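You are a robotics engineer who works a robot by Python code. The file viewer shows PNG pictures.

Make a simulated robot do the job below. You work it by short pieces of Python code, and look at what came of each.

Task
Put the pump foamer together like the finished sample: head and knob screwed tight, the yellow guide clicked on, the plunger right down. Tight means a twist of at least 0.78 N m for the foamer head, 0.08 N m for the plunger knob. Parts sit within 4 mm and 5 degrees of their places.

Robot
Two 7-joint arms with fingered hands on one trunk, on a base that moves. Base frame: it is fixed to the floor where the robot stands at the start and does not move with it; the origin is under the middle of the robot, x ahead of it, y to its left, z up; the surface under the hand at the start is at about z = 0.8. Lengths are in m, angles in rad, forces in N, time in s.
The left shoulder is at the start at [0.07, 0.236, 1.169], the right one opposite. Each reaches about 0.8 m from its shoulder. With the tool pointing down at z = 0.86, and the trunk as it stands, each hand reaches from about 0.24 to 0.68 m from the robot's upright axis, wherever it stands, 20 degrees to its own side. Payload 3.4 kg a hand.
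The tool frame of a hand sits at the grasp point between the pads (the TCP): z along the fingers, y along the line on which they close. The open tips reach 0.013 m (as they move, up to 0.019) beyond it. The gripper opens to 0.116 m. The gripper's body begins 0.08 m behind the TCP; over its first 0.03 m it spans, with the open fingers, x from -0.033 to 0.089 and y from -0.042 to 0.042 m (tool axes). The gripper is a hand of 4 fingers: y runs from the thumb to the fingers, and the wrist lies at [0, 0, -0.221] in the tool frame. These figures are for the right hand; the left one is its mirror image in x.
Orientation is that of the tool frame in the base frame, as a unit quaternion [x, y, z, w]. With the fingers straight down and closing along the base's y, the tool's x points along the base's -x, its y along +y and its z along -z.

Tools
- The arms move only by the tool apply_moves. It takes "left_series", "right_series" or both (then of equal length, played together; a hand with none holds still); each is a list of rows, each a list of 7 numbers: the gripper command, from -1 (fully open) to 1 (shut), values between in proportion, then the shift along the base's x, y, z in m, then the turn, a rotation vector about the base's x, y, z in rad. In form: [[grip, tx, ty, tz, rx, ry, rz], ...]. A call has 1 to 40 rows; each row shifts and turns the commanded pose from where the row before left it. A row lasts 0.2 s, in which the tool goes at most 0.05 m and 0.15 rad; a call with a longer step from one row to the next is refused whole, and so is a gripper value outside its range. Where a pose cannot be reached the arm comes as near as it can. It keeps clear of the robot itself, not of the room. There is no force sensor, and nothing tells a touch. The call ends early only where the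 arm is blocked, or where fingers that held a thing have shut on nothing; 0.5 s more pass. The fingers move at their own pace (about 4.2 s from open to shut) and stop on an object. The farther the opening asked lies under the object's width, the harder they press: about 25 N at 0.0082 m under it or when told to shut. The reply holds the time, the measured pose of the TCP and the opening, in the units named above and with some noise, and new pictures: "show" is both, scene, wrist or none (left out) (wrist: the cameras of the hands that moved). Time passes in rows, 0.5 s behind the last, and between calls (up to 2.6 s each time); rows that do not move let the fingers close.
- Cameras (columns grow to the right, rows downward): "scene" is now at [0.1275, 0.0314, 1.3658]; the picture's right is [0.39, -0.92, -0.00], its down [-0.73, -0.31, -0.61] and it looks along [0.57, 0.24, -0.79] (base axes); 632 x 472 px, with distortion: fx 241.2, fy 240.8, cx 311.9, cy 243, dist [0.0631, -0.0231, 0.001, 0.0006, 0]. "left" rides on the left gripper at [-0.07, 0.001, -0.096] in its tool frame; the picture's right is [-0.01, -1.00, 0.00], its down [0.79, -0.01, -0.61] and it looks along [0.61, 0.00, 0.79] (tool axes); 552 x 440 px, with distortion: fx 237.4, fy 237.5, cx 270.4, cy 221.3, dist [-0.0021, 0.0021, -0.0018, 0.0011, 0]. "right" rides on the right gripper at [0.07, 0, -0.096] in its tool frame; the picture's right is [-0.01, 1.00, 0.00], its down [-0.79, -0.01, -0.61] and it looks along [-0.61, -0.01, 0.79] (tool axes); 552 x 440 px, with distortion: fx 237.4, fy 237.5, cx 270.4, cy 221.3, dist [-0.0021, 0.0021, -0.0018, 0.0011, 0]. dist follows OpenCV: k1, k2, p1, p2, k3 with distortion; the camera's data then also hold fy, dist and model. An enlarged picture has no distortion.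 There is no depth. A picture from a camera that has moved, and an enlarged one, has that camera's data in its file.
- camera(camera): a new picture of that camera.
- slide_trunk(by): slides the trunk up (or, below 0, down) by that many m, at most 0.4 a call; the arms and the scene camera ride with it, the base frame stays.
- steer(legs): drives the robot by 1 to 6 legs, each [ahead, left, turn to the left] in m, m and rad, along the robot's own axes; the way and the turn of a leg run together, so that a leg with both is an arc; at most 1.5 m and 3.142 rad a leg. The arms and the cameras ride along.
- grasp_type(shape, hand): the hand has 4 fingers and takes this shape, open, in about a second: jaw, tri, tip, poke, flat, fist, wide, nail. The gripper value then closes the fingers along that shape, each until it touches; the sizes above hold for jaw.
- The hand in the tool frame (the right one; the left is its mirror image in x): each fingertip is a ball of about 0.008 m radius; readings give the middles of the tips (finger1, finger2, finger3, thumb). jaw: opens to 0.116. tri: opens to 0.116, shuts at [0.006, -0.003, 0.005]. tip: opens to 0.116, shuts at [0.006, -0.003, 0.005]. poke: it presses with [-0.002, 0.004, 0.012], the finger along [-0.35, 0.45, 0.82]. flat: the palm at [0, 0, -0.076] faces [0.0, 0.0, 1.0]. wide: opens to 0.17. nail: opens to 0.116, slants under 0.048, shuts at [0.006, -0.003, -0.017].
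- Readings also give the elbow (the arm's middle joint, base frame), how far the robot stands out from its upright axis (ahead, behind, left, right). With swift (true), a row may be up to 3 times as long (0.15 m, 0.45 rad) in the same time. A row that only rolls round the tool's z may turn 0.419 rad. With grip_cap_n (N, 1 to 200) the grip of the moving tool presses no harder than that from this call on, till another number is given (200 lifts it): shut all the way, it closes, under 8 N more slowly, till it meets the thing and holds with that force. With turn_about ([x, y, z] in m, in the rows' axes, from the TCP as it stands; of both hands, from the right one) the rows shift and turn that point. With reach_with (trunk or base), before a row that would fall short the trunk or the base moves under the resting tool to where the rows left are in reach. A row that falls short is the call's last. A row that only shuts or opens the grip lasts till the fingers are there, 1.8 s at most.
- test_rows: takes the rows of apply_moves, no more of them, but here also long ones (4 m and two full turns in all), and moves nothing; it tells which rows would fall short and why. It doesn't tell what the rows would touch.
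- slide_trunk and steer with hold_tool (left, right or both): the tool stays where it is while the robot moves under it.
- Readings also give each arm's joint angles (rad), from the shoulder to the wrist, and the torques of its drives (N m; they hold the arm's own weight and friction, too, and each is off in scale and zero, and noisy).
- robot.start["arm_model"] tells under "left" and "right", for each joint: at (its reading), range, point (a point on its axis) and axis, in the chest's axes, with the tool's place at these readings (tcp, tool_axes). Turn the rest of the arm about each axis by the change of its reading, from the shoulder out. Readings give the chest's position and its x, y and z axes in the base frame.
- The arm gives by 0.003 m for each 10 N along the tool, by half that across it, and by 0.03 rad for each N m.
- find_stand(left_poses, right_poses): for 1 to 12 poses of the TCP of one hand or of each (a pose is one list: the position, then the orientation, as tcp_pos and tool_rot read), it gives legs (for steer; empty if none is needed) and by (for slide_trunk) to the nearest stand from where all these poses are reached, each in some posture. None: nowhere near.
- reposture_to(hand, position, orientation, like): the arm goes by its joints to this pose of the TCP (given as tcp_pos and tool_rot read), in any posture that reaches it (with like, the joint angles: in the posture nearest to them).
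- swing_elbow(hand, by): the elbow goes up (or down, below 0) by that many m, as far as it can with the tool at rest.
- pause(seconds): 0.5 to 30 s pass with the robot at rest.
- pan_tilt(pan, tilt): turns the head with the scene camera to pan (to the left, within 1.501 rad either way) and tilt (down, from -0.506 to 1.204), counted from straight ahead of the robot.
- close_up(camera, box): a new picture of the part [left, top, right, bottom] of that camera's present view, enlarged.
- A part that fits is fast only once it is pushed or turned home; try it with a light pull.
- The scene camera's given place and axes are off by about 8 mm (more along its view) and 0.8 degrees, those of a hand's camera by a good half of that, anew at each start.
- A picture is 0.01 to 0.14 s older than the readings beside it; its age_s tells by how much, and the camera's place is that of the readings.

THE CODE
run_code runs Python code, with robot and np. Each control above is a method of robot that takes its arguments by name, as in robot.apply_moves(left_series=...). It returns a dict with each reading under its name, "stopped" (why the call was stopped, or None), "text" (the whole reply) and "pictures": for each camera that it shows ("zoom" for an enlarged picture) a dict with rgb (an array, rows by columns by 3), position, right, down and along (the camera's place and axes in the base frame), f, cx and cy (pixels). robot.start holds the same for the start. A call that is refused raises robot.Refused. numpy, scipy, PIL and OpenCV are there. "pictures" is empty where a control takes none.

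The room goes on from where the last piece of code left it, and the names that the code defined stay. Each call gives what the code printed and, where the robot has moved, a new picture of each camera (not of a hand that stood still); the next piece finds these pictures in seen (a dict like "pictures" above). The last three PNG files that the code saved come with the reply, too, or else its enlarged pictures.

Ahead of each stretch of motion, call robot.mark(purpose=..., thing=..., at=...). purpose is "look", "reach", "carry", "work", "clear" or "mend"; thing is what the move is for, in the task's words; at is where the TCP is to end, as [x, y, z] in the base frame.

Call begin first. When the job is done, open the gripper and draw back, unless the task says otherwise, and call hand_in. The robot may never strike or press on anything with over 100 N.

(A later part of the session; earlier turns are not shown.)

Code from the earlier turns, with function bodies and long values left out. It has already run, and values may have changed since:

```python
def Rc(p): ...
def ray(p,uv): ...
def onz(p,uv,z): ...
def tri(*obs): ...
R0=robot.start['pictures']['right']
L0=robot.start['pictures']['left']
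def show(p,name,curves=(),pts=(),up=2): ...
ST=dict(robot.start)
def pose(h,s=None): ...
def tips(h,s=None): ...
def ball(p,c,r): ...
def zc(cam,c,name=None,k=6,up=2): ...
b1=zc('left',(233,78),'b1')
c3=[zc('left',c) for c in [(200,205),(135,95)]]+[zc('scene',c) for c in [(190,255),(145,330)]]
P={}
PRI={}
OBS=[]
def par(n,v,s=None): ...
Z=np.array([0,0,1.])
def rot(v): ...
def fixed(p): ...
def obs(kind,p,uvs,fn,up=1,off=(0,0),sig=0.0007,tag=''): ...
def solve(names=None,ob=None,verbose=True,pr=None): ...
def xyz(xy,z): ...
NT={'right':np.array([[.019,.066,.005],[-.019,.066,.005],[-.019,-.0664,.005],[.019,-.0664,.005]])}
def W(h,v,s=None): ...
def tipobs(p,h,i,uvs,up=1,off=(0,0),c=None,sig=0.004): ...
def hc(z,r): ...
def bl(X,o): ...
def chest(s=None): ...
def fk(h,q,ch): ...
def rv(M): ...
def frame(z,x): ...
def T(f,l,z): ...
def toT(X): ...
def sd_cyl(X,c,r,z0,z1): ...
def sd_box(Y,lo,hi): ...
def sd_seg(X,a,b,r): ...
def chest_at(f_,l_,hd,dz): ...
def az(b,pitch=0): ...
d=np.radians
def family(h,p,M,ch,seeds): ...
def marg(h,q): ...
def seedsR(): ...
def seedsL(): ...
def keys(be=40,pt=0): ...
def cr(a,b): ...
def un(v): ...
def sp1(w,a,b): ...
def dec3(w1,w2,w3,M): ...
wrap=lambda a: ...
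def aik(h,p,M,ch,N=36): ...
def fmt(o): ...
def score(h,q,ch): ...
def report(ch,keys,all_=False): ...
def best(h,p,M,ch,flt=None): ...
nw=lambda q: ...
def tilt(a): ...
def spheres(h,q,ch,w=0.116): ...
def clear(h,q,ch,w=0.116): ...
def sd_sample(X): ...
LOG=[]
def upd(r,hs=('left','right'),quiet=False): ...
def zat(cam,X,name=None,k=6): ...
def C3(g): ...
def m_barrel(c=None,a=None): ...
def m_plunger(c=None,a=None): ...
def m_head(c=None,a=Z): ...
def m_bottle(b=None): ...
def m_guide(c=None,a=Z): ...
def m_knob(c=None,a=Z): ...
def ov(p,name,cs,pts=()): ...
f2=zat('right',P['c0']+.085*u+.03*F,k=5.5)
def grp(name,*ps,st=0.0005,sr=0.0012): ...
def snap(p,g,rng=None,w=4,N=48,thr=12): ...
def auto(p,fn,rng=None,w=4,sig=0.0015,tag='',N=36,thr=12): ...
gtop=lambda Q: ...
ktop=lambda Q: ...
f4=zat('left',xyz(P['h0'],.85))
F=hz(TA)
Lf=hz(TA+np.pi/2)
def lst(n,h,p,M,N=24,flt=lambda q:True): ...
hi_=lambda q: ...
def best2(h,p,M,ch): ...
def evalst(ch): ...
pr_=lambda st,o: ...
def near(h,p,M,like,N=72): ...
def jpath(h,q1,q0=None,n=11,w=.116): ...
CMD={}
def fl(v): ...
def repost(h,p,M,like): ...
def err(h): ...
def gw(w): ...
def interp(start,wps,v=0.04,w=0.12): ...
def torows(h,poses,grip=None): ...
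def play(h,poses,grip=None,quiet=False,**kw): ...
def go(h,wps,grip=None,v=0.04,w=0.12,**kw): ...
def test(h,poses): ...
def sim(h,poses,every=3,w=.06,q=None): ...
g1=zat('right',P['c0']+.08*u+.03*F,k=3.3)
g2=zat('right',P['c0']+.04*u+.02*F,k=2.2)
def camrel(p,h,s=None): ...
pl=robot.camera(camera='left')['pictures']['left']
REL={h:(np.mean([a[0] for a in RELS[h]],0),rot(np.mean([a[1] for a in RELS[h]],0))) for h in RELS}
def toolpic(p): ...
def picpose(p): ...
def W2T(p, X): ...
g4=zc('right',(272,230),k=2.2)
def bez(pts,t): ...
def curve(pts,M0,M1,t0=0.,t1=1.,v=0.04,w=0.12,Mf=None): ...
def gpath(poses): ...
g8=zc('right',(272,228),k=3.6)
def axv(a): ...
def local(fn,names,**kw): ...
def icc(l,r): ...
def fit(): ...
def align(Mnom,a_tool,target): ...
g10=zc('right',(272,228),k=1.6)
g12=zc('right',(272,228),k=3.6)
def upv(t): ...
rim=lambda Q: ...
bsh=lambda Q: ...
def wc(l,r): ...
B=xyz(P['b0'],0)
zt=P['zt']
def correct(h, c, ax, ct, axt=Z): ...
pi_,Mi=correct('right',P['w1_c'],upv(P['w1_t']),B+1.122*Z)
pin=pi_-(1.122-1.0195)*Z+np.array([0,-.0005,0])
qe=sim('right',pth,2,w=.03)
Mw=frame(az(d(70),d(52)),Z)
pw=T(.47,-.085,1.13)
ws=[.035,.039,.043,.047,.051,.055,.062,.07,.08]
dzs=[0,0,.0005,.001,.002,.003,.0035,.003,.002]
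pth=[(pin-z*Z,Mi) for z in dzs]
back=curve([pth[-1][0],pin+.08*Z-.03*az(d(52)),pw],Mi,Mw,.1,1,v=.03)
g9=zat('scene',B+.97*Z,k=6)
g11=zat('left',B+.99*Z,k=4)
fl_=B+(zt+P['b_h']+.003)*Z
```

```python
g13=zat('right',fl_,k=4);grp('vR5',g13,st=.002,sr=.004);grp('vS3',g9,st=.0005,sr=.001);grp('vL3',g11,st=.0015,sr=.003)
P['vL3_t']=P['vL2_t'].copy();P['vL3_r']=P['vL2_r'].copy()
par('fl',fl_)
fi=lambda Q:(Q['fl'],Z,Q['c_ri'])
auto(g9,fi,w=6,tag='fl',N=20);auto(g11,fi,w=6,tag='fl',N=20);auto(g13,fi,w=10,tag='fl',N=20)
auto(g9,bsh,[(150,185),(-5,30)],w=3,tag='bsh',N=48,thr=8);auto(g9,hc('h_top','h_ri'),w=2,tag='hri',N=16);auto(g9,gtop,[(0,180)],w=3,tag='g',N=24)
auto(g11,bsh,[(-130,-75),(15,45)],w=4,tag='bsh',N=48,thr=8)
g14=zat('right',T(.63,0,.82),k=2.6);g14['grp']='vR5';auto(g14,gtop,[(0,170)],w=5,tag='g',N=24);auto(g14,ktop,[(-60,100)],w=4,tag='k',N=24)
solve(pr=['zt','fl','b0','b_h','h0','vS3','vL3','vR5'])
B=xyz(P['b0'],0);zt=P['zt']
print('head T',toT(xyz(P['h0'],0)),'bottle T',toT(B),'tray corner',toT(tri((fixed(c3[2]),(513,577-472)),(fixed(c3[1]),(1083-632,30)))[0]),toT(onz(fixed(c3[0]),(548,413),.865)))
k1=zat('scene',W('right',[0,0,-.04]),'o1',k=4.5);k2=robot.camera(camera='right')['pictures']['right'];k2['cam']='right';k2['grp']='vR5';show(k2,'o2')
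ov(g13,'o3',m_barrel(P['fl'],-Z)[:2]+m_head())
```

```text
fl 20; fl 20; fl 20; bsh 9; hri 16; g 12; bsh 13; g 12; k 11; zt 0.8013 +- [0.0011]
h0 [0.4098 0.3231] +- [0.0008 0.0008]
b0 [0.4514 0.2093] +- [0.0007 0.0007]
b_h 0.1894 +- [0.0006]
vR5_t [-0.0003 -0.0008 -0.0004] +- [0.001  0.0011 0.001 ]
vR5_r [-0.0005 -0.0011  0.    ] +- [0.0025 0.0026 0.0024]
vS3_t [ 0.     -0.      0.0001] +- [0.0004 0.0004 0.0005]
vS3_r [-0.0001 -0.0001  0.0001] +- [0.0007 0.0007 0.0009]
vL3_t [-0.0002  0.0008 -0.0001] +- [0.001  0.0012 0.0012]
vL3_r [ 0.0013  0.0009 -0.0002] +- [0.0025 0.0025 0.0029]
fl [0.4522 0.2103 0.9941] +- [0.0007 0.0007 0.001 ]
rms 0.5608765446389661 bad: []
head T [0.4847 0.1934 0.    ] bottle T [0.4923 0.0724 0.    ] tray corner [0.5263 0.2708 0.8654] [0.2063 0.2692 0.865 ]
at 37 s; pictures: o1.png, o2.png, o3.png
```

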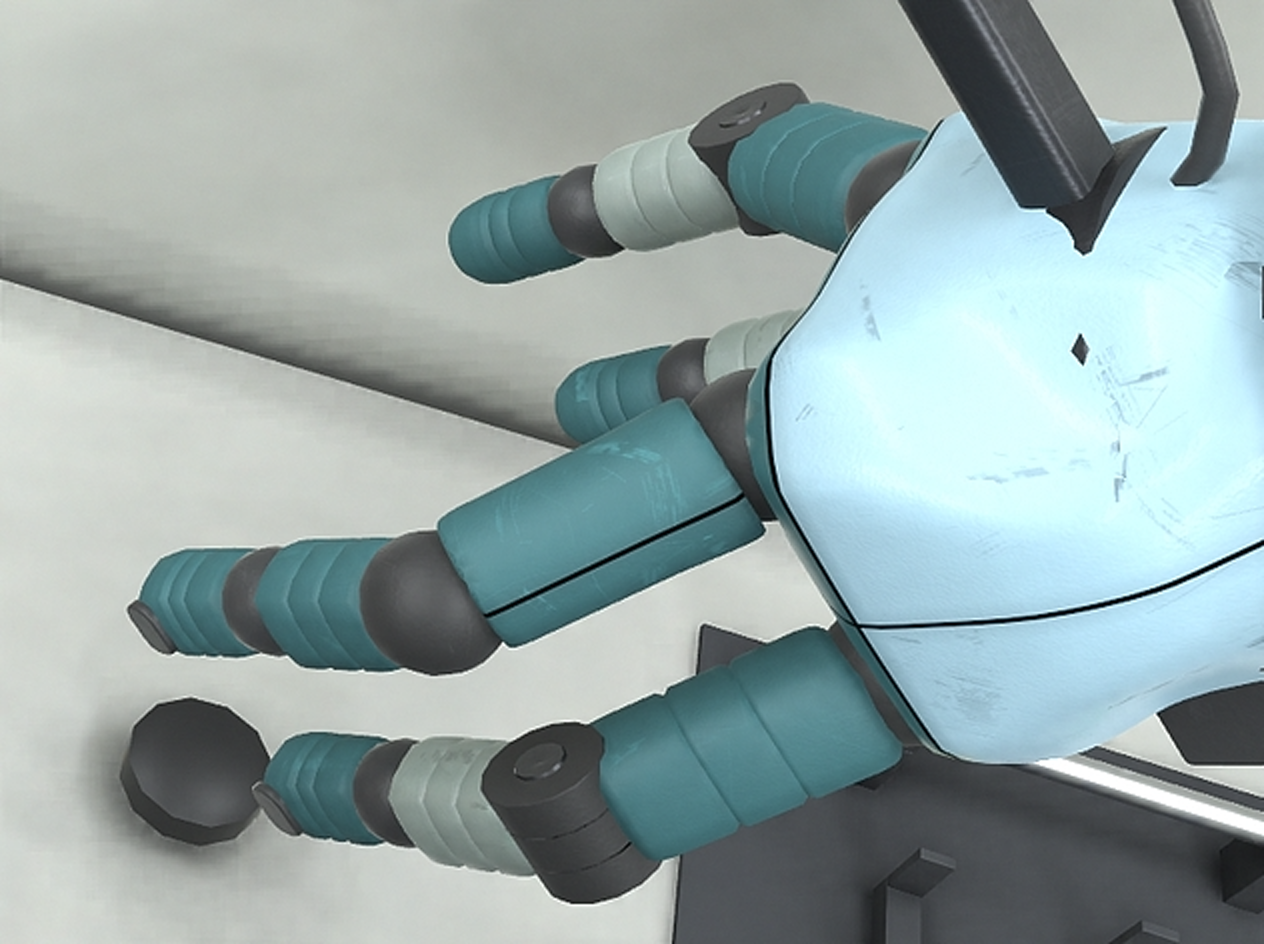

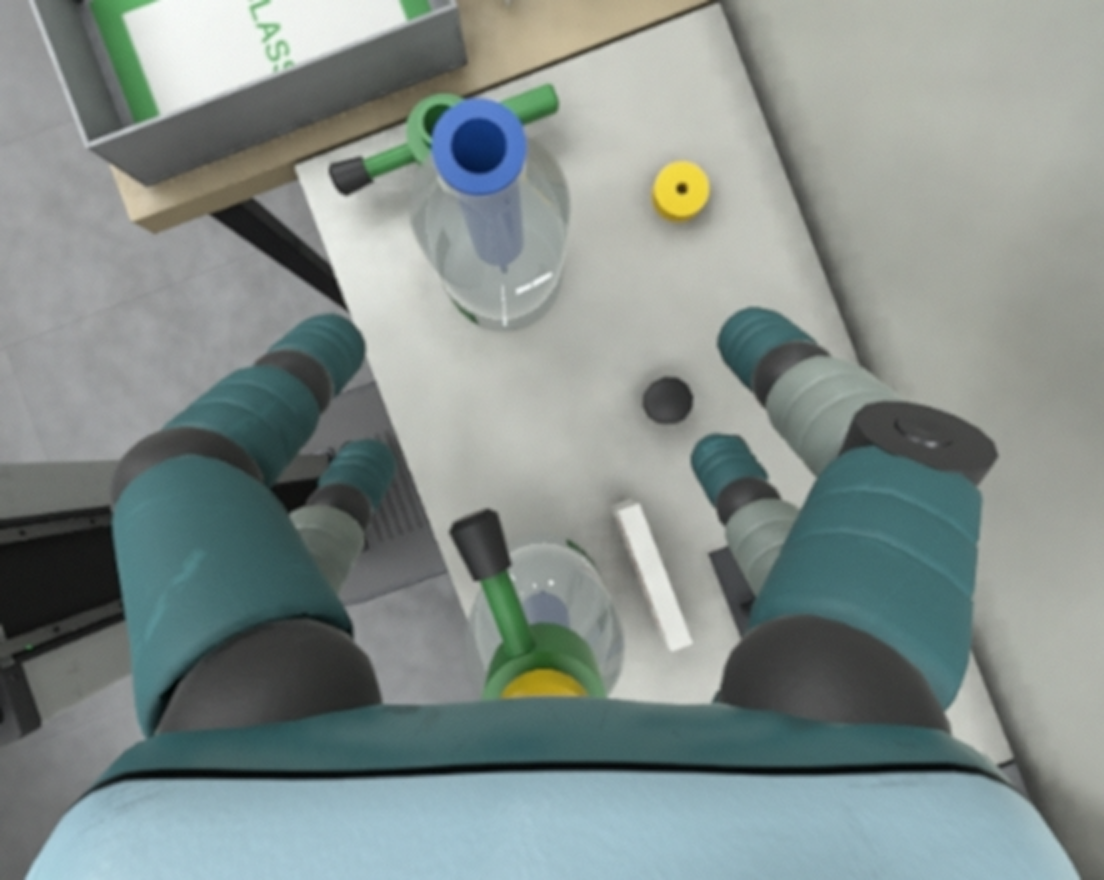

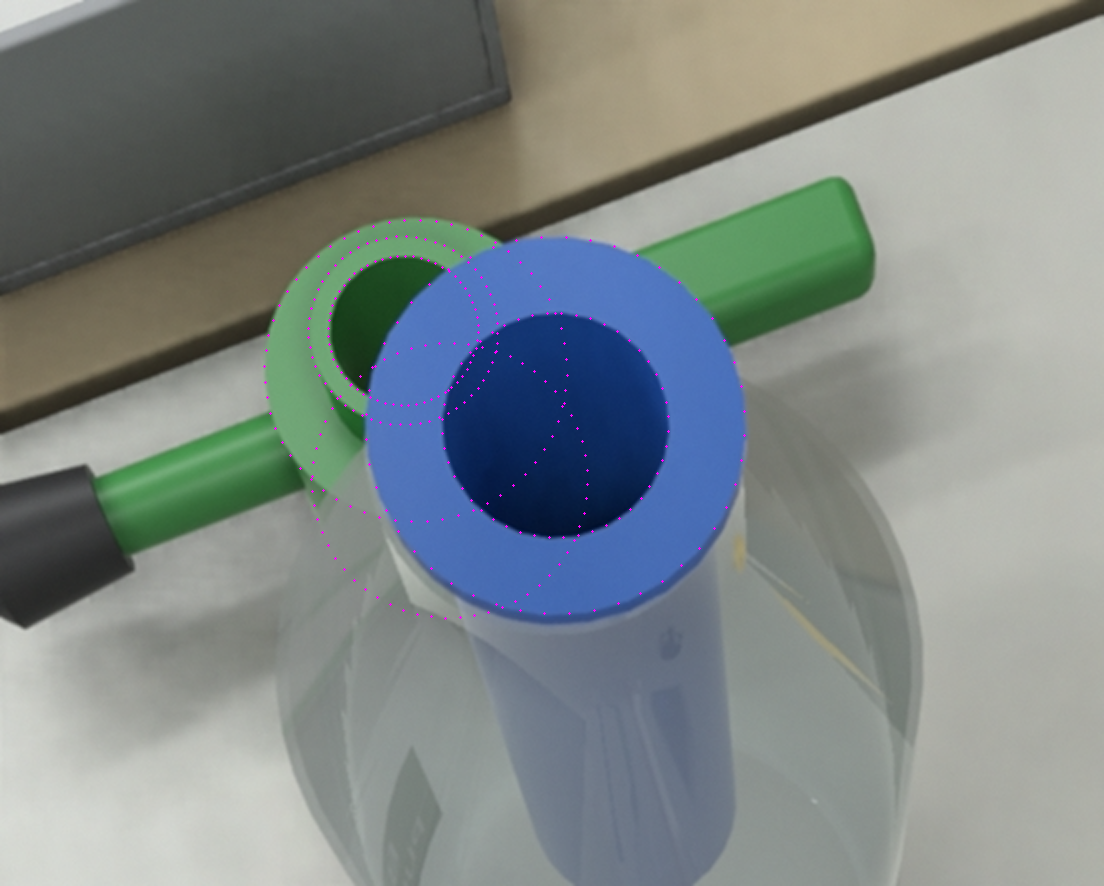

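```python
X,e=tri((fixed(k1),(742/2,110/2)),(fixed(k2),(925/2,429/2)));pipx=W2T(k2,X);print('PIP cap',pipx,e)
X,e=tri((fixed(k1),(434/2,602/2)),(fixed(k2),(187/2,492/2)));print('thumb PIP',W2T(k2,X),e,'r',72/2/k1['f']*((X-k1['position'])@k1['along']))
tk=fixed(toolpic(k2))
for w_,uv in ((.116,(453,213)),(.084,(462.5,214.5)),(.065,(452,211)),(.031,(421,205))):
    o,v=ray(tk,uv);print(w_,o+v*(pipx[0]-o[0])/v[0])
tl=d(5);Mh=frame(-Z*np.cos(tl)-Lf*np.sin(tl),F);ph=xyz(P['h0'],zt+.022)-Mh@[0,0,.005]
lst('head','left',ph,Mh,flt=lambda q:q[0]>1 and abs(q[4])<2.3 and q[5]>0)
for dz in (.3,):
    q1=near('left',ph+dz*Z,Mh,np.array([2.0,.8,-2.0,2.0,-1.3,1.4,2.6]));print(q1);jpath('left',q1)
```

```text
PIP cap [ 0.0287  0.0546 -0.0462] [0.0, 0.0]
thumb PIP [ 0.0192 -0.056  -0.0468] [0.0002, 0.0002] r 0.009487615975453995
0.116 [ 0.0287  0.0525 -0.0453]
0.084 [ 0.0287  0.0547 -0.0461]
0.065 [ 0.0287  0.0528 -0.0443]
0.031 [ 0.0287  0.0454 -0.0409]
head [ 1.49  1.11 -2.09  2.   -1.82  0.99  2.54] elb [0.32 0.42 1.2 ] sam 0.276 tab 0.086 roo 0.011 bot 0.032 bod 0.206
head [ 1.83  0.96 -2.5   2.   -1.7   0.79  2.59] elb [0.35 0.4  1.25] sam 0.276 tab 0.086 roo 0.011 bot 0.032 bod 0.206
[ 2.2944  1.2116 -1.9611  2.1176 -1.1579  1.6283  2.4737]
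0.0 tcp [0.489 0.221 1.211] z [ 0.  0. -1.] elb [0.23 0.39 1.41] sam 0.321 tab 0.418 roo 0.203 bot 0.297 bod 0.199
0.1 tcp [0.48  0.272 1.214] z [ 0.05 -0.06 -1.  ] elb [0.19 0.41 1.39] sam 0.369 tab 0.412 roo 0.226 bot 0.324 bod 0.219
0.2 tcp [0.468 0.304 1.205] z [ 0.09 -0.14 -0.99] elb [0.17 0.43 1.36] sam 0.408 tab 0.403 roo 0.249 bot 0.337 bod 0.239
0.3 tcp [0.462 0.317 1.188] z [ 0.11 -0.24 -0.97] elb [0.15 0.44 1.32] sam 0.433 tab 0.393 roo 0.251 bot 0.334 bod 0.249
0.4 tcp [0.462 0.311 1.168] z [ 0.11 -0.33 -0.94] elb [0.15 0.45 1.29] sam 0.414 tab 0.382 roo 0.253 bot 0.321 bod 0.229
0.5 tcp [0.467 0.291 1.151] z [ 0.09 -0.4  -0.91] elb [0.17 0.46 1.26] sam 0.378 tab 0.374 roo 0.246 bot 0.298 bod 0.214
0.6 tcp [0.473 0.262 1.14 ] z [ 0.06 -0.43 -0.9 ] elb [0.19 0.46 1.24] sam 0.341 tab 0.368 roo 0.227 bot 0.270 bod 0.205
0.7 tcp [0.479 0.232 1.133] z [ 0.02 -0.41 -0.91] elb [0.22 0.46 1.24] sam 0.307 tab 0.367 roo 0.216 bot 0.245 bod 0.192
0.8 tcp [0.482 0.206 1.129] z [-0.01 -0.35 -0.94] elb [0.25 0.45 1.25] sam 0.279 tab 0.370 roo 0.216 bot 0.227 bod 0.190
0.9 tcp [0.483 0.192 1.128] z [-0.02 -0.24 -0.97] elb [0.27 0.44 1.27] sam 0.263 tab 0.376 roo 0.223 bot 0.216 bod 0.193
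1.0 tcp [0.485 0.194 1.128] z [-0.   -0.09 -1.  ] elb [0.28 0.43 1.3 ] sam 0.258 tab 0.386 roo 0.232 bot 0.214 bod 0.171
at 37 s; pictures: none, as the robot has not moved
```

```python
def spheres(h,q,ch,w=0.116):
    p,M,pts,ax=fk(h,q,ch); sg=1 if h=='right' else -1
    C=[];r=[]
    for t in np.linspace(.3,1,4): C.append(pts[1]+t*(pts[3]-pts[1]));r.append(.065)
    for t in np.linspace(.15,1,7): C.append(pts[3]+t*(pts[5]-pts[3]));r.append(.055-.009*t)
    for v,rr in (([0,0,-.18],.042),([0,0,-.14],.036),([0,0,-.1],.042),([sg*.073,0,-.11],.025),([-sg*.045,0,-.095],.022)): C.append(p+M@v);r.append(rr)
    for sx in (-1,1):
        for sy in (-1,1):
            C.append(p+M@[sx*.019,sy*(w/2+.008),.005]);r.append(.009);C.append(p+M@[sx*.019,sy*np.interp(w,[0,.031,.065,.084,.116,.17],[.037,.046,.054,.056,.054,.066]),-.045]);r.append(.011)
    return np.array(C),np.array(r)
tl=d(4);Mh=frame(-Z*np.cos(tl)-Lf*np.sin(tl),F);ph=xyz(P['h0'],zt+.021)-Mh@[0,0,.005]
robot.mark(purpose='reach',thing='foamer head',at=fl(ph))
repost('left',ph+.28*Z,Mh,[2.25,1.2,-2.0,2.12,-1.2,1.55,2.48])
go('left',[(ph+.09*Z,Mh)],gw(.069),v=.03)
h1=zat('left',xyz(P['h0'],zt+.04),k=1.7);ov(h1,'o1',m_head()+m_bottle()[:1]+m_barrel(P['fl'],-Z)[:2],tips('left'))
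h2=zat('scene',xyz(P['h0'],zt+.1),k=5);ov(h2,'o2',m_head()+[ball(fixed(h2),t,.0078) for t in tips('left')])
```

```text
t 41.3 left p [0.4092 0.3241 1.1059] T [0.4844 0.1945 1.1059] z [ 0.017 -0.072 -0.997] x [ 0.959  0.283 -0.005] w 0.116 
   q [2.232, 1.227, -1.953, 2.152, -1.213, 1.604, 2.487] elbT [0.278 0.431 1.289] tau [7.19, -3.33, 5.7, -1.41, 0.13, 0.0, 0.02]
  err left [-0.0005  0.0007 -0.0013] [-0.0054  0.0032 -0.001 ] chest z 1.2293
! left joints allow a turn about the tool's z of [5.411, -0.349]
t 43.2 left p [0.4082 0.3233 0.9178] T [0.4832 0.194  0.9178] z [ 0.018 -0.066 -0.998] x [ 0.959  0.283 -0.002] w 0.0688 
   q [1.838, 1.201, -2.173, 2.171, -1.653, 1.171, 2.536] elbT [0.3   0.429 1.248] tau [7.08, -1.2, 5.31, 0.64, 0.05, -0.09, 0.02]
  err left [-0.0015 -0.0001  0.0006] [ 0.0008  0.0021 -0.0009] chest z 1.2285
  clr sam 0.243 tab 0.176 roo 0.045 bot 0.060 bod 0.171
at 43 s; pictures: scene, left, o1.png, o2.png
```

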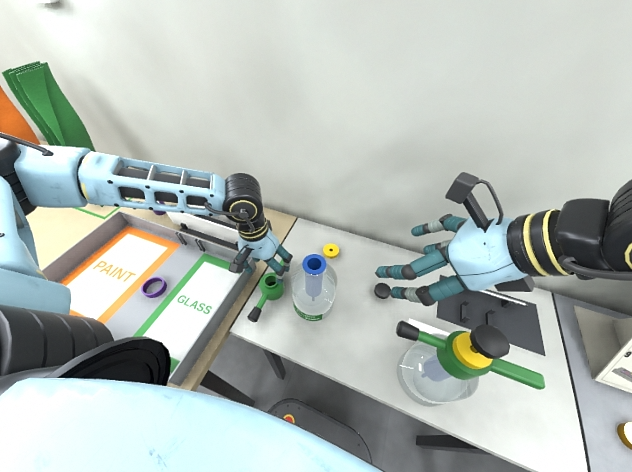

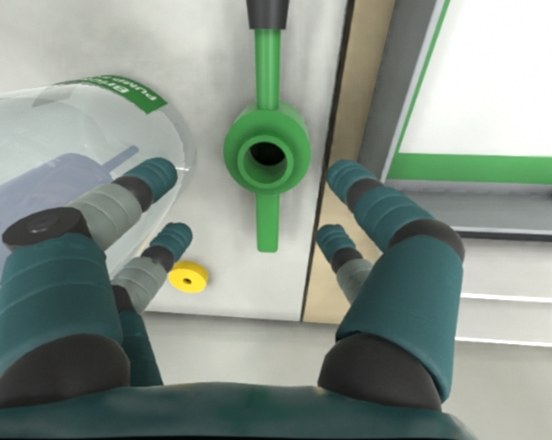

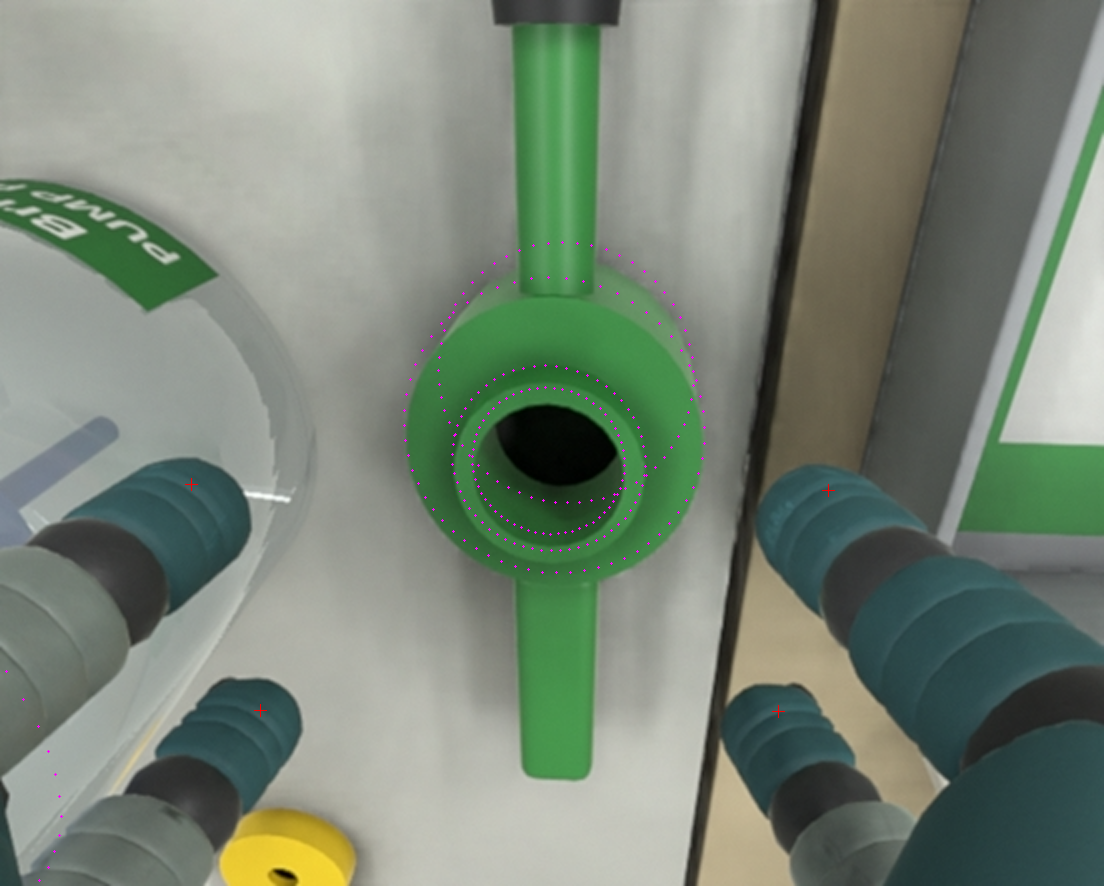

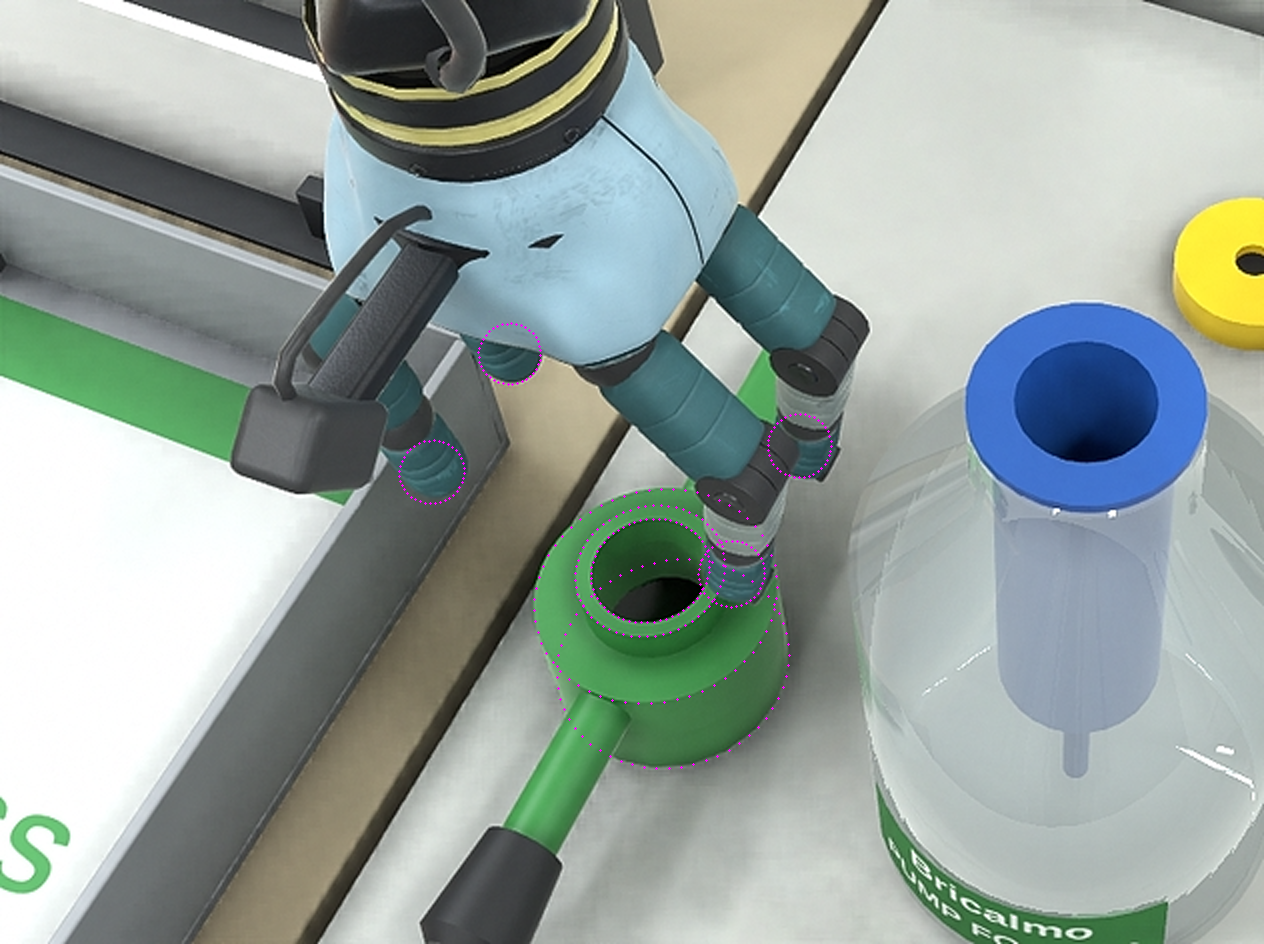

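```python
def stat(t): return [s for s in LOG if abs(s['time_s']-t)<.06][-1]
PAIRS={'left':[(L0,robot.start),(f4,LOG[0]),(pl,stat(12.2)),(g11,stat(37.1)),(h1,LOG[-1])],
       'right':[(R0,robot.start),(f2,LOG[0]),(g1,stat(9.6)),(g2,stat(12.2)),(g4,stat(15.7)),(g8,stat(21.1)),(g10,stat(26.7)),(g13,stat(37.1))]}
pr2=robot.camera(camera='right')['pictures']['right'];pr2['cam']='right';PAIRS['right'].append((pr2,LOG[-1]))
NOM={'left':np.array([-.07,.001,-.096]),'right':np.array([.07,0,-.096])}
for h in PAIRS:
    for p,s in PAIRS[h]:
        a,M=pose(h,s);f_,Mf,_,_=fk(h,s[h+'_joint angles'],chest(s))
        print(h,s['time_s'],'rel',camrel(p,h,s)[0],'world off',p['position']-a-M@NOM[h],'rot',rv(Rc(p)@REL[h][1].T@M.T),'fk-tcp',f_-a)
```

```text
left 0.0 rel [-0.0716 -0.0005 -0.095 ] world off [ 0.0016 -0.0015 -0.001 ] rot [-0.0016 -0.0002 -0.0005] fk-tcp [-0.0022 -0.0009  0.0004]
left 2.0 rel [-0.0722 -0.0005 -0.0966] world off [ 0.0025 -0.0011  0.0006] rot [-0.0005  0.0008  0.0008] fk-tcp [-0.0021  0.0006  0.0005]
left 12.2 rel [-0.0708 -0.0001 -0.0948] world off [ 0.0011 -0.0008 -0.0012] rot [0.0018 0.0002 0.0001] fk-tcp [-0.0018  0.      0.0002]
left 37.1 rel [-0.0704 -0.0008 -0.0966] world off [ 0.0009 -0.0016  0.0006] rot [-0.0018 -0.0017 -0.001 ] fk-tcp [-0.0014  0.      0.0013]
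left 43.2 rel [-0.0676  0.0019 -0.0957] world off [ 0.0025 -0.0002 -0.0003] rot [ 0.0014 -0.0004  0.0012] fk-tcp [-0.0018 -0.0003  0.0003]
right 0.0 rel [ 0.0669  0.0014 -0.0956] world off [ 0.0031  0.0014 -0.0004] rot [-0.0029 -0.0002  0.0003] fk-tcp [-0.0018  0.0003  0.0016]
right 2.0 rel [ 0.0687  0.0011 -0.0943] world off [ 0.001   0.0013 -0.0017] rot [-0.0005  0.0014  0.002 ] fk-tcp [-0.0027  0.0007 -0.0001]
right 9.6 rel [ 0.0694  0.0011 -0.0956] world off [ 0.0013 -0.0003 -0.0003] rot [ 0.0002 -0.0005 -0.0021] fk-tcp [-0.002  -0.0001  0.002 ]
right 12.2 rel [ 0.069   0.0011 -0.0954] world off [ 0.0014 -0.0007 -0.0004] rot [-0.0002 -0.0016  0.0002] fk-tcp [-0.0011 -0.001   0.0018]
right 15.7 rel [ 0.0694 -0.0003 -0.0958] world off [-0.0001 -0.0007 -0.0001] rot [-0.0032  0.0002 -0.0014] fk-tcp [-0.0017 -0.0006  0.0012]
right 21.1 rel [ 0.0689  0.001  -0.0937] world off [ 0.0011  0.     -0.0026] rot [0.     0.0019 0.0018] fk-tcp [-0.003  -0.0002 -0.0002]
right 26.7 rel [ 0.0684  0.0015 -0.0967] world off [ 0.0009 -0.002  -0.0008] rot [ 0.0013 -0.0014  0.0009] fk-tcp [-0.0009 -0.0011  0.0005]
right 37.1 rel [ 0.0693  0.0018 -0.0949] world off [ 0.0018  0.     -0.0013] rot [0.002  0.0006 0.0008] fk-tcp [-0.0019 -0.0001 -0.0004]
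right 43.2 rel [ 0.0695  0.0018 -0.0947] world off [ 0.0018  0.0003 -0.0014] rot [ 0.      0.0012 -0.0012] fk-tcp [-0.0025 -0.0002  0.    ]
at 43 s; pictures: none, as the robot has not moved
```

```python
for h in PAIRS:
    A_=[];b_=[]
    for p,s in PAIRS[h]:
        a,M=pose(h,s);A_.append(np.c_[M,np.eye(3)]/.0007);b_.append((p['position']-a)/.0007)
    A_.append(np.c_[np.eye(3),np.zeros((3,3))]/.001);b_.append(NOM[h]/.001)
    x=np.linalg.lstsq(np.vstack(A_),np.concatenate(b_),rcond=None)[0];print(h,x)
    REL[h]=(x[:3],rot(np.mean([camrel(p,h,s)[1] for p,s in PAIRS[h]],0)));par(h+'_b',-x[3:],.001)
def campose(p,Q=None):
    Q=Q or P
    c=p['cam']
    if p.get('tool'): pos,M=REL[c]
    else:
        if '_R' not in p: p['_R']=Rc(p)
        M=p['_R'];pos=np.array(p['position'])+(Q[c+'_b'] if c!='scene' else 0)
    o=pos+M@Q[c+'_t']; M2=M@rot(Q[c+'_r'])
    g=p.get('grp')
    if g and g+'_t' in Q:
        o=o+Q[g+'_t']; M2=rot(Q[g+'_r'])@M2
    return o,M2
def toolpic(p):
    q={k:v for k,v in p.items() if k not in('_R','grp')};q['tool']=True;return q
def picpose(p):
    o,M=campose(p);o2,M2=campose(toolpic(p));A=M@M2.T;return o-A@o2,A
for o in OBS:
    if o['tag'].startswith('tip') and o['p']['cam']!='scene': o['p']['tool']=True
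    if o['tag'].startswith('tip') and o['p']['cam']=='scene':
        def fn(Q,i=int(o['tag'][-1]),tp=toolpic(b1)):
            o1,M=campose(b1,Q);o2,M2=campose(tp,Q);return o1+M@M2.T@(NT['left'][i]-o2),Q['rt']
        o['fn']=fn
for n in list(P):
    if n[:2] in('vR','vL'): PRI[n]=(np.zeros(3),np.array(.0012 if n.endswith('_t') else .003))
grp('vL4',h1,st=.0012,sr=.003)
obs('circ',h1,[(475,478),(497,427),(550,404),(603,427),(624,478),(603,527),(550,546),(497,528)],hc('h_top','h_ri'),2,sig=.002,tag='hri')
obs('circ',h1,[(405,445),(440,345),(520,298),(600,301),(672,358),(704,450),(670,542),(610,579),(500,577),(440,538)],hc('h_cap','h_R'),2,sig=.002,tag='hR')
obs('pt',h1,(283,877),lambda Q:gtop(Q)[0],2,sig=.002,tag='g')
th=toolpic(h1);ft=np.array(ST['left_fingertips']);ft[:,0]=NT['left'][:,0];ft[:,2]=.005;ft[:,1]=np.sign(ft[:,1])*abs(ft[:,1]).mean();print(ft)
tipobs(th,'left',0,[(160,460),(192,457),(222,469),(243,490),(251,515),(245,545)],2,c=ft[0],sig=.004)
tipobs(th,'left',3,[(760,545),(757,515),(768,487),(790,470),(815,464),(845,470)],2,c=ft[3],sig=.004)
tipobs(th,'left',1,[(262,678),(285,688),(299,707),(302,728)],2,c=ft[1],sig=.004)
tipobs(th,'left',2,[(722,738),(725,712),(741,693),(765,684)],2,c=ft[2],sig=.004)
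solve(pr=['zt','fl','b0','h0','p0','g0','k0','v','left','right','scene'])
B=xyz(P['b0'],0);zt=P['zt']
cg=W2T(h1,xyz(P['h0'],zt+.021));dv=Mh@(cg-[0,0,.005]);print('move',dv,toT(dv))
```

```text
left [-0.0695  0.0007 -0.096   0.002  -0.0008 -0.0002]
right [ 0.069   0.0006 -0.096   0.0006  0.0004 -0.0008]
[[-0.019  0.042  0.005]
 [ 0.019  0.042  0.005]
 [ 0.019 -0.042  0.005]
 [-0.019 -0.042  0.005]]
scene_t [ 0.004   0.0009 -0.0065] +- [0.001  0.0009 0.001 ]
scene_r [ 0.0038  0.0051 -0.0068] +- [0.001  0.0011 0.0011]
left_t [0.0085 0.0002 0.0017] +- [0.0003 0.0003 0.0004]
left_r [0.0008 0.0048 0.0002] +- [0.0019 0.002  0.0015]
right_t [-0.0011  0.003  -0.0045] +- [0.0003 0.0003 0.0004]
right_r [-0.0003  0.0047  0.0059] +- [0.0015 0.0017 0.0015]
zt 0.801 +- [0.001]
h0 [0.4094 0.3238] +- [0.0008 0.0008]
b0 [0.4511 0.2098] +- [0.0008 0.0008]
g0 [0.6207 0.2726] +- [0.001  0.0009]
k0 [0.5905 0.0776] +- [0.0009 0.0008]
p0 [ 0.7274 -0.0564  0.8342] +- [0.0011 0.001  0.0011]
vR1_t [0.0011 0.0006 0.0002] +- [0.0008 0.0008 0.0008]
vR1_r [ 0.0016 -0.0001 -0.002 ] +- [0.0017 0.0018 0.0015]
vS1_t [-0.0001  0.      0.    ] +- [0.0002 0.0003 0.0002]
vS1_r [ 0.0001  0.0002 -0.0001] +- [0.0004 0.0004 0.0004]
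vL1_t [-0.0001 -0.0002  0.0009] +- [0.0007 0.0007 0.0007]
vL1_r [0.0032 0.001  0.0006] +- [0.0019 0.0019 0.0018]
vR2_t [-0.0004 -0.0006 -0.0004] +- [0.0009 0.0009 0.0009]
vR2_r [-0.0012  0.001   0.0011] +- [0.0022 0.0023 0.0018]
vR3_t [-0.0005 -0.001   0.0002] +- [0.0008 0.0007 0.0007]
vR3_r [ 0.0007 -0.     -0.0015] +- [0.0022 0.0027 0.0018]
vR0_t [ 0.0008  0.0008 -0.0001] +- [0.0008 0.0008 0.0007]
vR0_r [0.0005 0.0017 0.0012] +- [0.0018 0.0016 0.0015]
vS2_t [ 0.0001 -0.      0.    ] +- [0.0004 0.0004 0.0004]
vS2_r [ 0.0001  0.     -0.0001] +- [0.0007 0.0007 0.0009]
vL2_t [-0.0004  0.0003  0.0003] +- [0.0008 0.0009 0.0008]
vL2_r [ 0.0008 -0.0012 -0.0006] +- [0.0021 0.002  0.0025]
vR4_t [-0.0002  0.0009 -0.0004] +- [0.0007 0.0008 0.0007]
vR4_r [-0.0014  0.0001  0.0009] +- [0.0019 0.0019 0.0021]
vR5_t [-0.0004 -0.0005 -0.0002] +- [0.0008 0.0008 0.0008]
vR5_r [-0.0003 -0.0004  0.0005] +- [0.002  0.002  0.0021]
vS3_t [0.0001 0.     0.0001] +- [0.0004 0.0004 0.0005]
vS3_r [ 0.0001 -0.0002  0.0001] +- [0.0007 0.0007 0.0009]
vL3_t [0.     0.0007 0.0001] +- [0.0009 0.001  0.001 ]
vL3_r [ 0.0013  0.0004 -0.0001] +- [0.0024 0.0023 0.0029]
fl [0.4519 0.2108 0.9939] +- [0.0008 0.0008 0.001 ]
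left_b [-0.0021  0.0007  0.0004] +- [0.0008 0.0008 0.0008]
right_b [-0.0004 -0.0003  0.0004] +- [0.0008 0.0008 0.0008]
vL4_t [ 0.0002 -0.0009 -0.0011] +- [0.0007 0.0008 0.0009]
vL4_r [-0.0011  0.0001 -0.0002] +- [0.0029 0.0025 0.0025]
rms 0.5767818374554934 bad: []
move [ 0.001   0.0016 -0.0898] [ 0.0014  0.0013 -0.0898]
at 43 s; pictures: none, as the robot has not moved
```

```python
pg=CMD['left'][0]+dv*[.8,.8,1]
go('left',[(pg+.07*Z,Mh),(pg+.01*Z,Mh,.02),(pg,Mh,.01)],quiet=True)
play('left',[(pg,Mh)]*2,gw(.045));print(ST['left_fingertips'])
h3=zc('left',(255,230),k=1.5);ov(h3,'o1',m_head()+m_bottle()[:1],tips('left'))
h4=zat('scene',xyz(P['h0'],zt+.07)-.05*Lf,k=5);ov(h4,'o2',m_head()+m_barrel(P['fl'],-Z)[:2])
```

```text
! left joints allow a turn about the tool's z of [5.585, -0.349]
! left joints allow a turn about the tool's z of [5.585, -0.349]
t 46.2 left p [0.4102 0.3243 0.8291] T [0.4854 0.1944 0.8291] z [ 0.022 -0.068 -0.997] x [0.959 0.283 0.002] w 0.0439 
   q [1.527, 1.103, -2.121, 2.016, -1.829, 0.997, 2.566] elbT [0.321 0.415 1.207] tau [7.97, 0.66, 5.12, 1.05, 0.09, -0.04, -0.01]
  err left [-0.0003 -0.0004  0.0017] [-0.0006 -0.0021 -0.0008] chest z 1.2288
  clr sam 0.273 tab 0.087 roo 0.012 bot 0.030 bod 0.203
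[[-0.0184, 0.0301, 0.0051], [0.019, 0.03, 0.0051], [0.0193, -0.0308, 0.0036], [-0.0189, -0.03, 0.0049]]
at 46 s; pictures: scene, left, o1.png, o2.png
```

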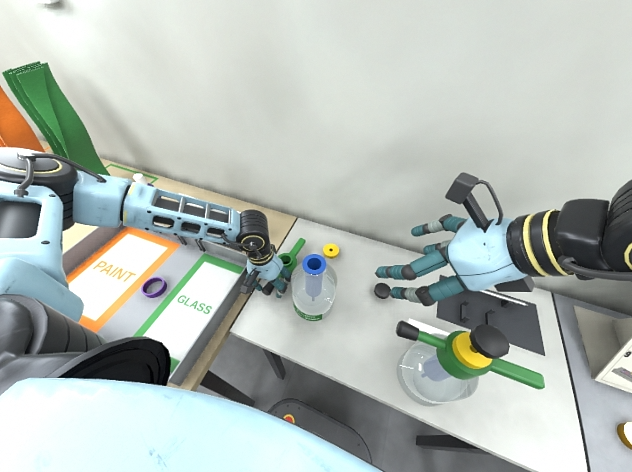

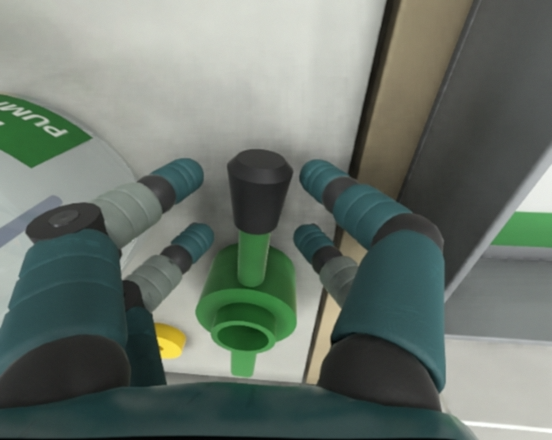

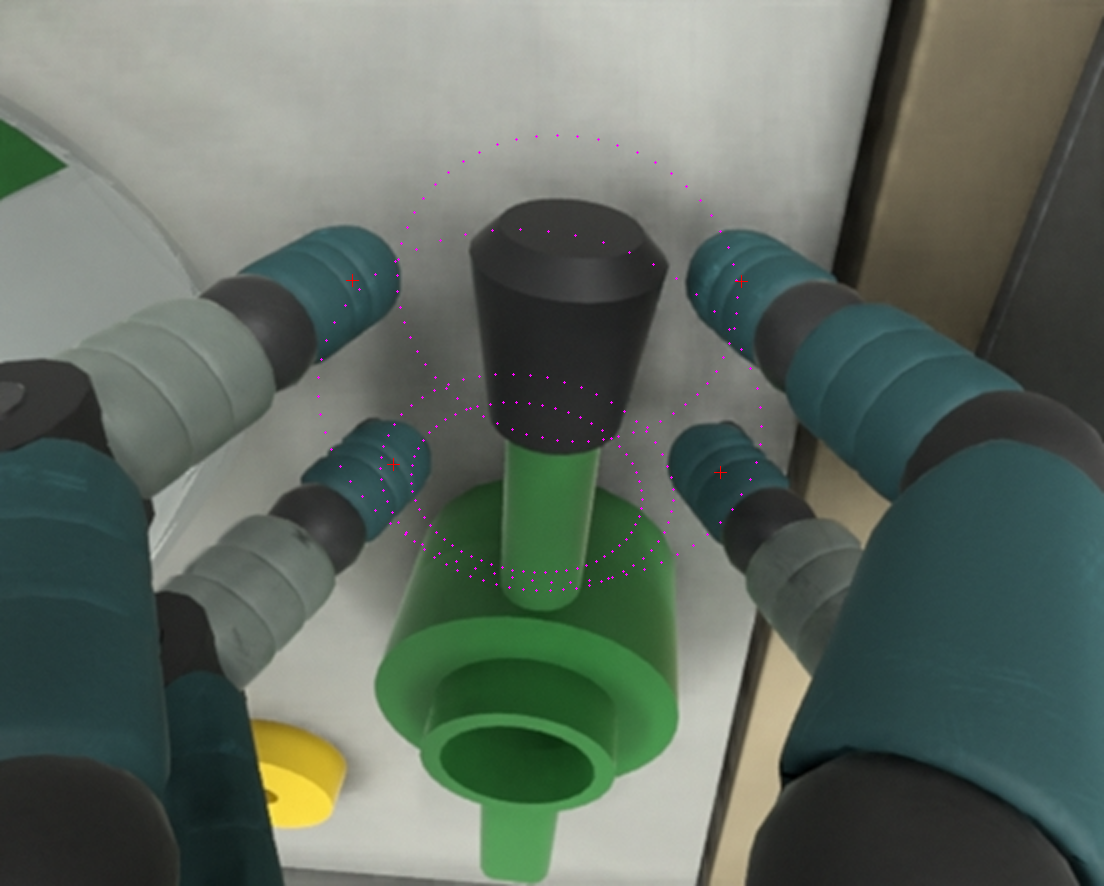

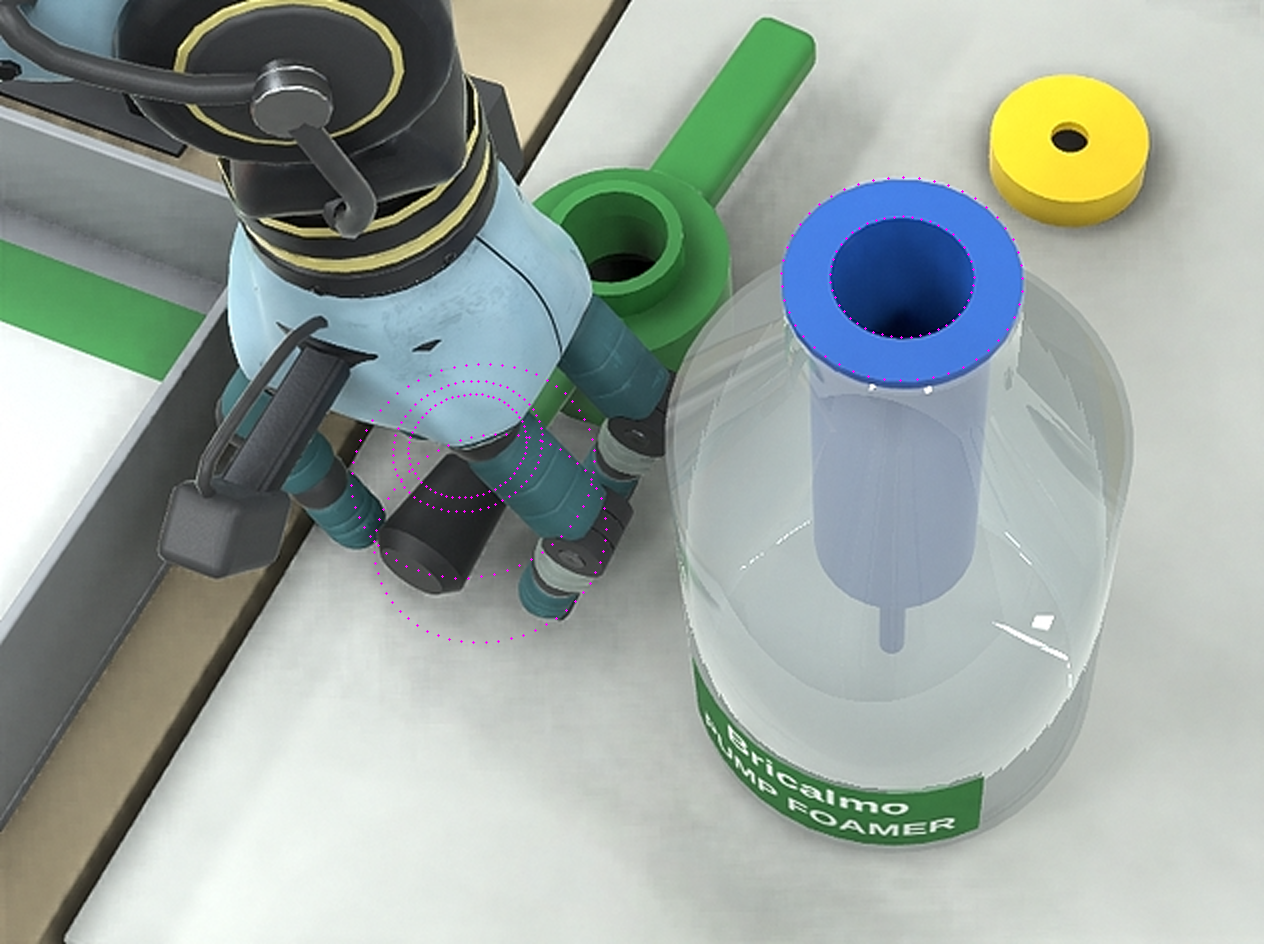

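```python
for s in LOG[-3:]: print(s['text'][:620],'\n', [l for l in s['text'].split('\n') if not l.startswith(('left_','right_','chest','head','stands','robot','trunk'))],'\n')
print(pg)
par('h1',P['h0']+.085*F[:2])
def hc1(z,r): return lambda Q:(xyz(Q['h1'],Q['zt']+(Q[z] if z else 0)),Z,Q[r])
grp('vL5',h3,st=.0012,sr=.003);h4['grp']='vS3'
obs('circ',h3,[(440,759),(465,735),(515,726),(570,742),(594,772),(570,794),(520,801),(465,787)],hc1('h_top','h_ri'),2,sig=.002,tag='h1')
obs('circ',h3,[(376,685),(410,640),(500,617),(600,636),(662,675),(678,715),(655,756)],hc1('h_cap','h_R'),2,sig=.002,tag='h1')
obs('circ',h4,[(570,218),(590,199),(622,192),(655,204),(669,232),(655,265),(620,281)],hc1('h_top','h_ri'),2,sig=.001,tag='h1')
solve(pr=['h1','vL5']);print(toT(xyz(P['h1'],0)))
h5=zat('right',xyz(P['h1'],zt+.03)-.04*F,k=4);h5['grp']='vR5';ov(h5,'o1',m_head(xyz(P['h1'],P['zt'])))
# how deep did the tips sit on the barrel?
t_=fixed(toolpic(g12));ft=np.array(stat(26.7)['right_fingertips']);show(t_,'o2',[ball(t_,c,.0078) for c in ft])
t_=fixed(toolpic(g4));ft=np.array(stat(15.7)['right_fingertips']);show(t_,'o3',[ball(t_,c,.0078) for c in ft])
```

```text
time_s: 43.2
left_tcp_pos: [0.4082, 0.3233, 0.9178]
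left_tool_rot: [0.989, 0.143, 0.004, 0.034]
left_width: 0.0688
left_shape: jaw
left_fingertips: [[-0.0199, 0.0425, 0.0051], [0.0188, 0.0418, 0.005], [0.0186, -0.0418, 0.0051], [-0.0195, -0.0421, 0.0058]]
left_joint angles: [1.838, 1.201, -2.173, 2.171, -1.653, 1.171, 2.536]
left_joint torques: [7.08, -1.2, 5.31, 0.64, 0.05, -0.09, 0.02]
left_elbow: [0.1656, 0.4962, 1.2478]
right_tcp_pos: [0.4744, 0.0515, 1.1298]
right_tool_rot: [0.689, 0.648, 0.236, -0.222]
right_width: 0.0844
right_shape: jaw
right_fingertips: [[0.0182, 0.05, 0.005], [-0.0198, 0.0512, 0.0043],  
 ['time_s: 43.2', "left joints allow a turn about the tool's z of: [5.411, -0.349]"] 

time_s: 44.9
left_tcp_pos: [0.4106, 0.3246, 0.8286]
left_tool_rot: [0.989, 0.143, 0.006, 0.036]
left_width: 0.0685
left_shape: jaw
left_fingertips: [[-0.0199, 0.0425, 0.0051], [0.0188, 0.0418, 0.005], [0.0186, -0.0418, 0.0051], [-0.0193, -0.0425, 0.0059]]
left_joint angles: [1.527, 1.107, -2.121, 2.018, -1.831, 0.995, 2.564]
left_joint torques: [8.33, 0.67, 4.9, 1.25, 0.02, 0.04, 0.01]
left_elbow: [0.1918, 0.4934, 1.2082]
right_tcp_pos: [0.4748, 0.0517, 1.1297]
right_tool_rot: [0.689, 0.648, 0.236, -0.222]
right_width: 0.0844
right_shape: jaw
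right_fingertips: [[0.0182, 0.05, 0.005], [-0.0198, 0.0512, 0.0043], [- 
 ['time_s: 44.9', "left joints allow a turn about the tool's z of: [5.585, -0.349]"] 

time_s: 46.2
left_tcp_pos: [0.4102, 0.3243, 0.8291]
left_tool_rot: [0.989, 0.143, 0.006, 0.035]
left_width: 0.0439
left_shape: jaw
left_fingertips: [[-0.0184, 0.0301, 0.0051], [0.019, 0.03, 0.0051], [0.0193, -0.0308, 0.0036], [-0.0189, -0.03, 0.0049]]
left_joint angles: [1.527, 1.103, -2.121, 2.016, -1.829, 0.997, 2.566]
left_joint torques: [7.97, 0.66, 5.12, 1.05, 0.09, -0.04, -0.01]
left_elbow: [0.1899, 0.4889, 1.2072]
right_tcp_pos: [0.4743, 0.0513, 1.1298]
right_tool_rot: [0.689, 0.648, 0.236, -0.222]
right_width: 0.0844
right_shape: jaw
right_fingertips: [[0.0182, 0.05, 0.005], [-0.0198, 0.0512, 0.0043], [-0 
 ['time_s: 46.2', "left joints allow a turn about the tool's z of: [5.585, -0.349]"] 

[0.4105 0.3247 0.8274]
h1 [0.4852 0.3391] +- [0.001  0.0009]
vL5_t [-0.0011 -0.001   0.0007] +- [0.0009 0.0008 0.0008]
vL5_r [ 0.0011 -0.001  -0.0008] +- [0.0029 0.0028 0.0029]
rms 0.5809505987110357 bad: []
[0.5615 0.1873 0.    ]
at 46 s; pictures: o1.png, o2.png, o3.png
```

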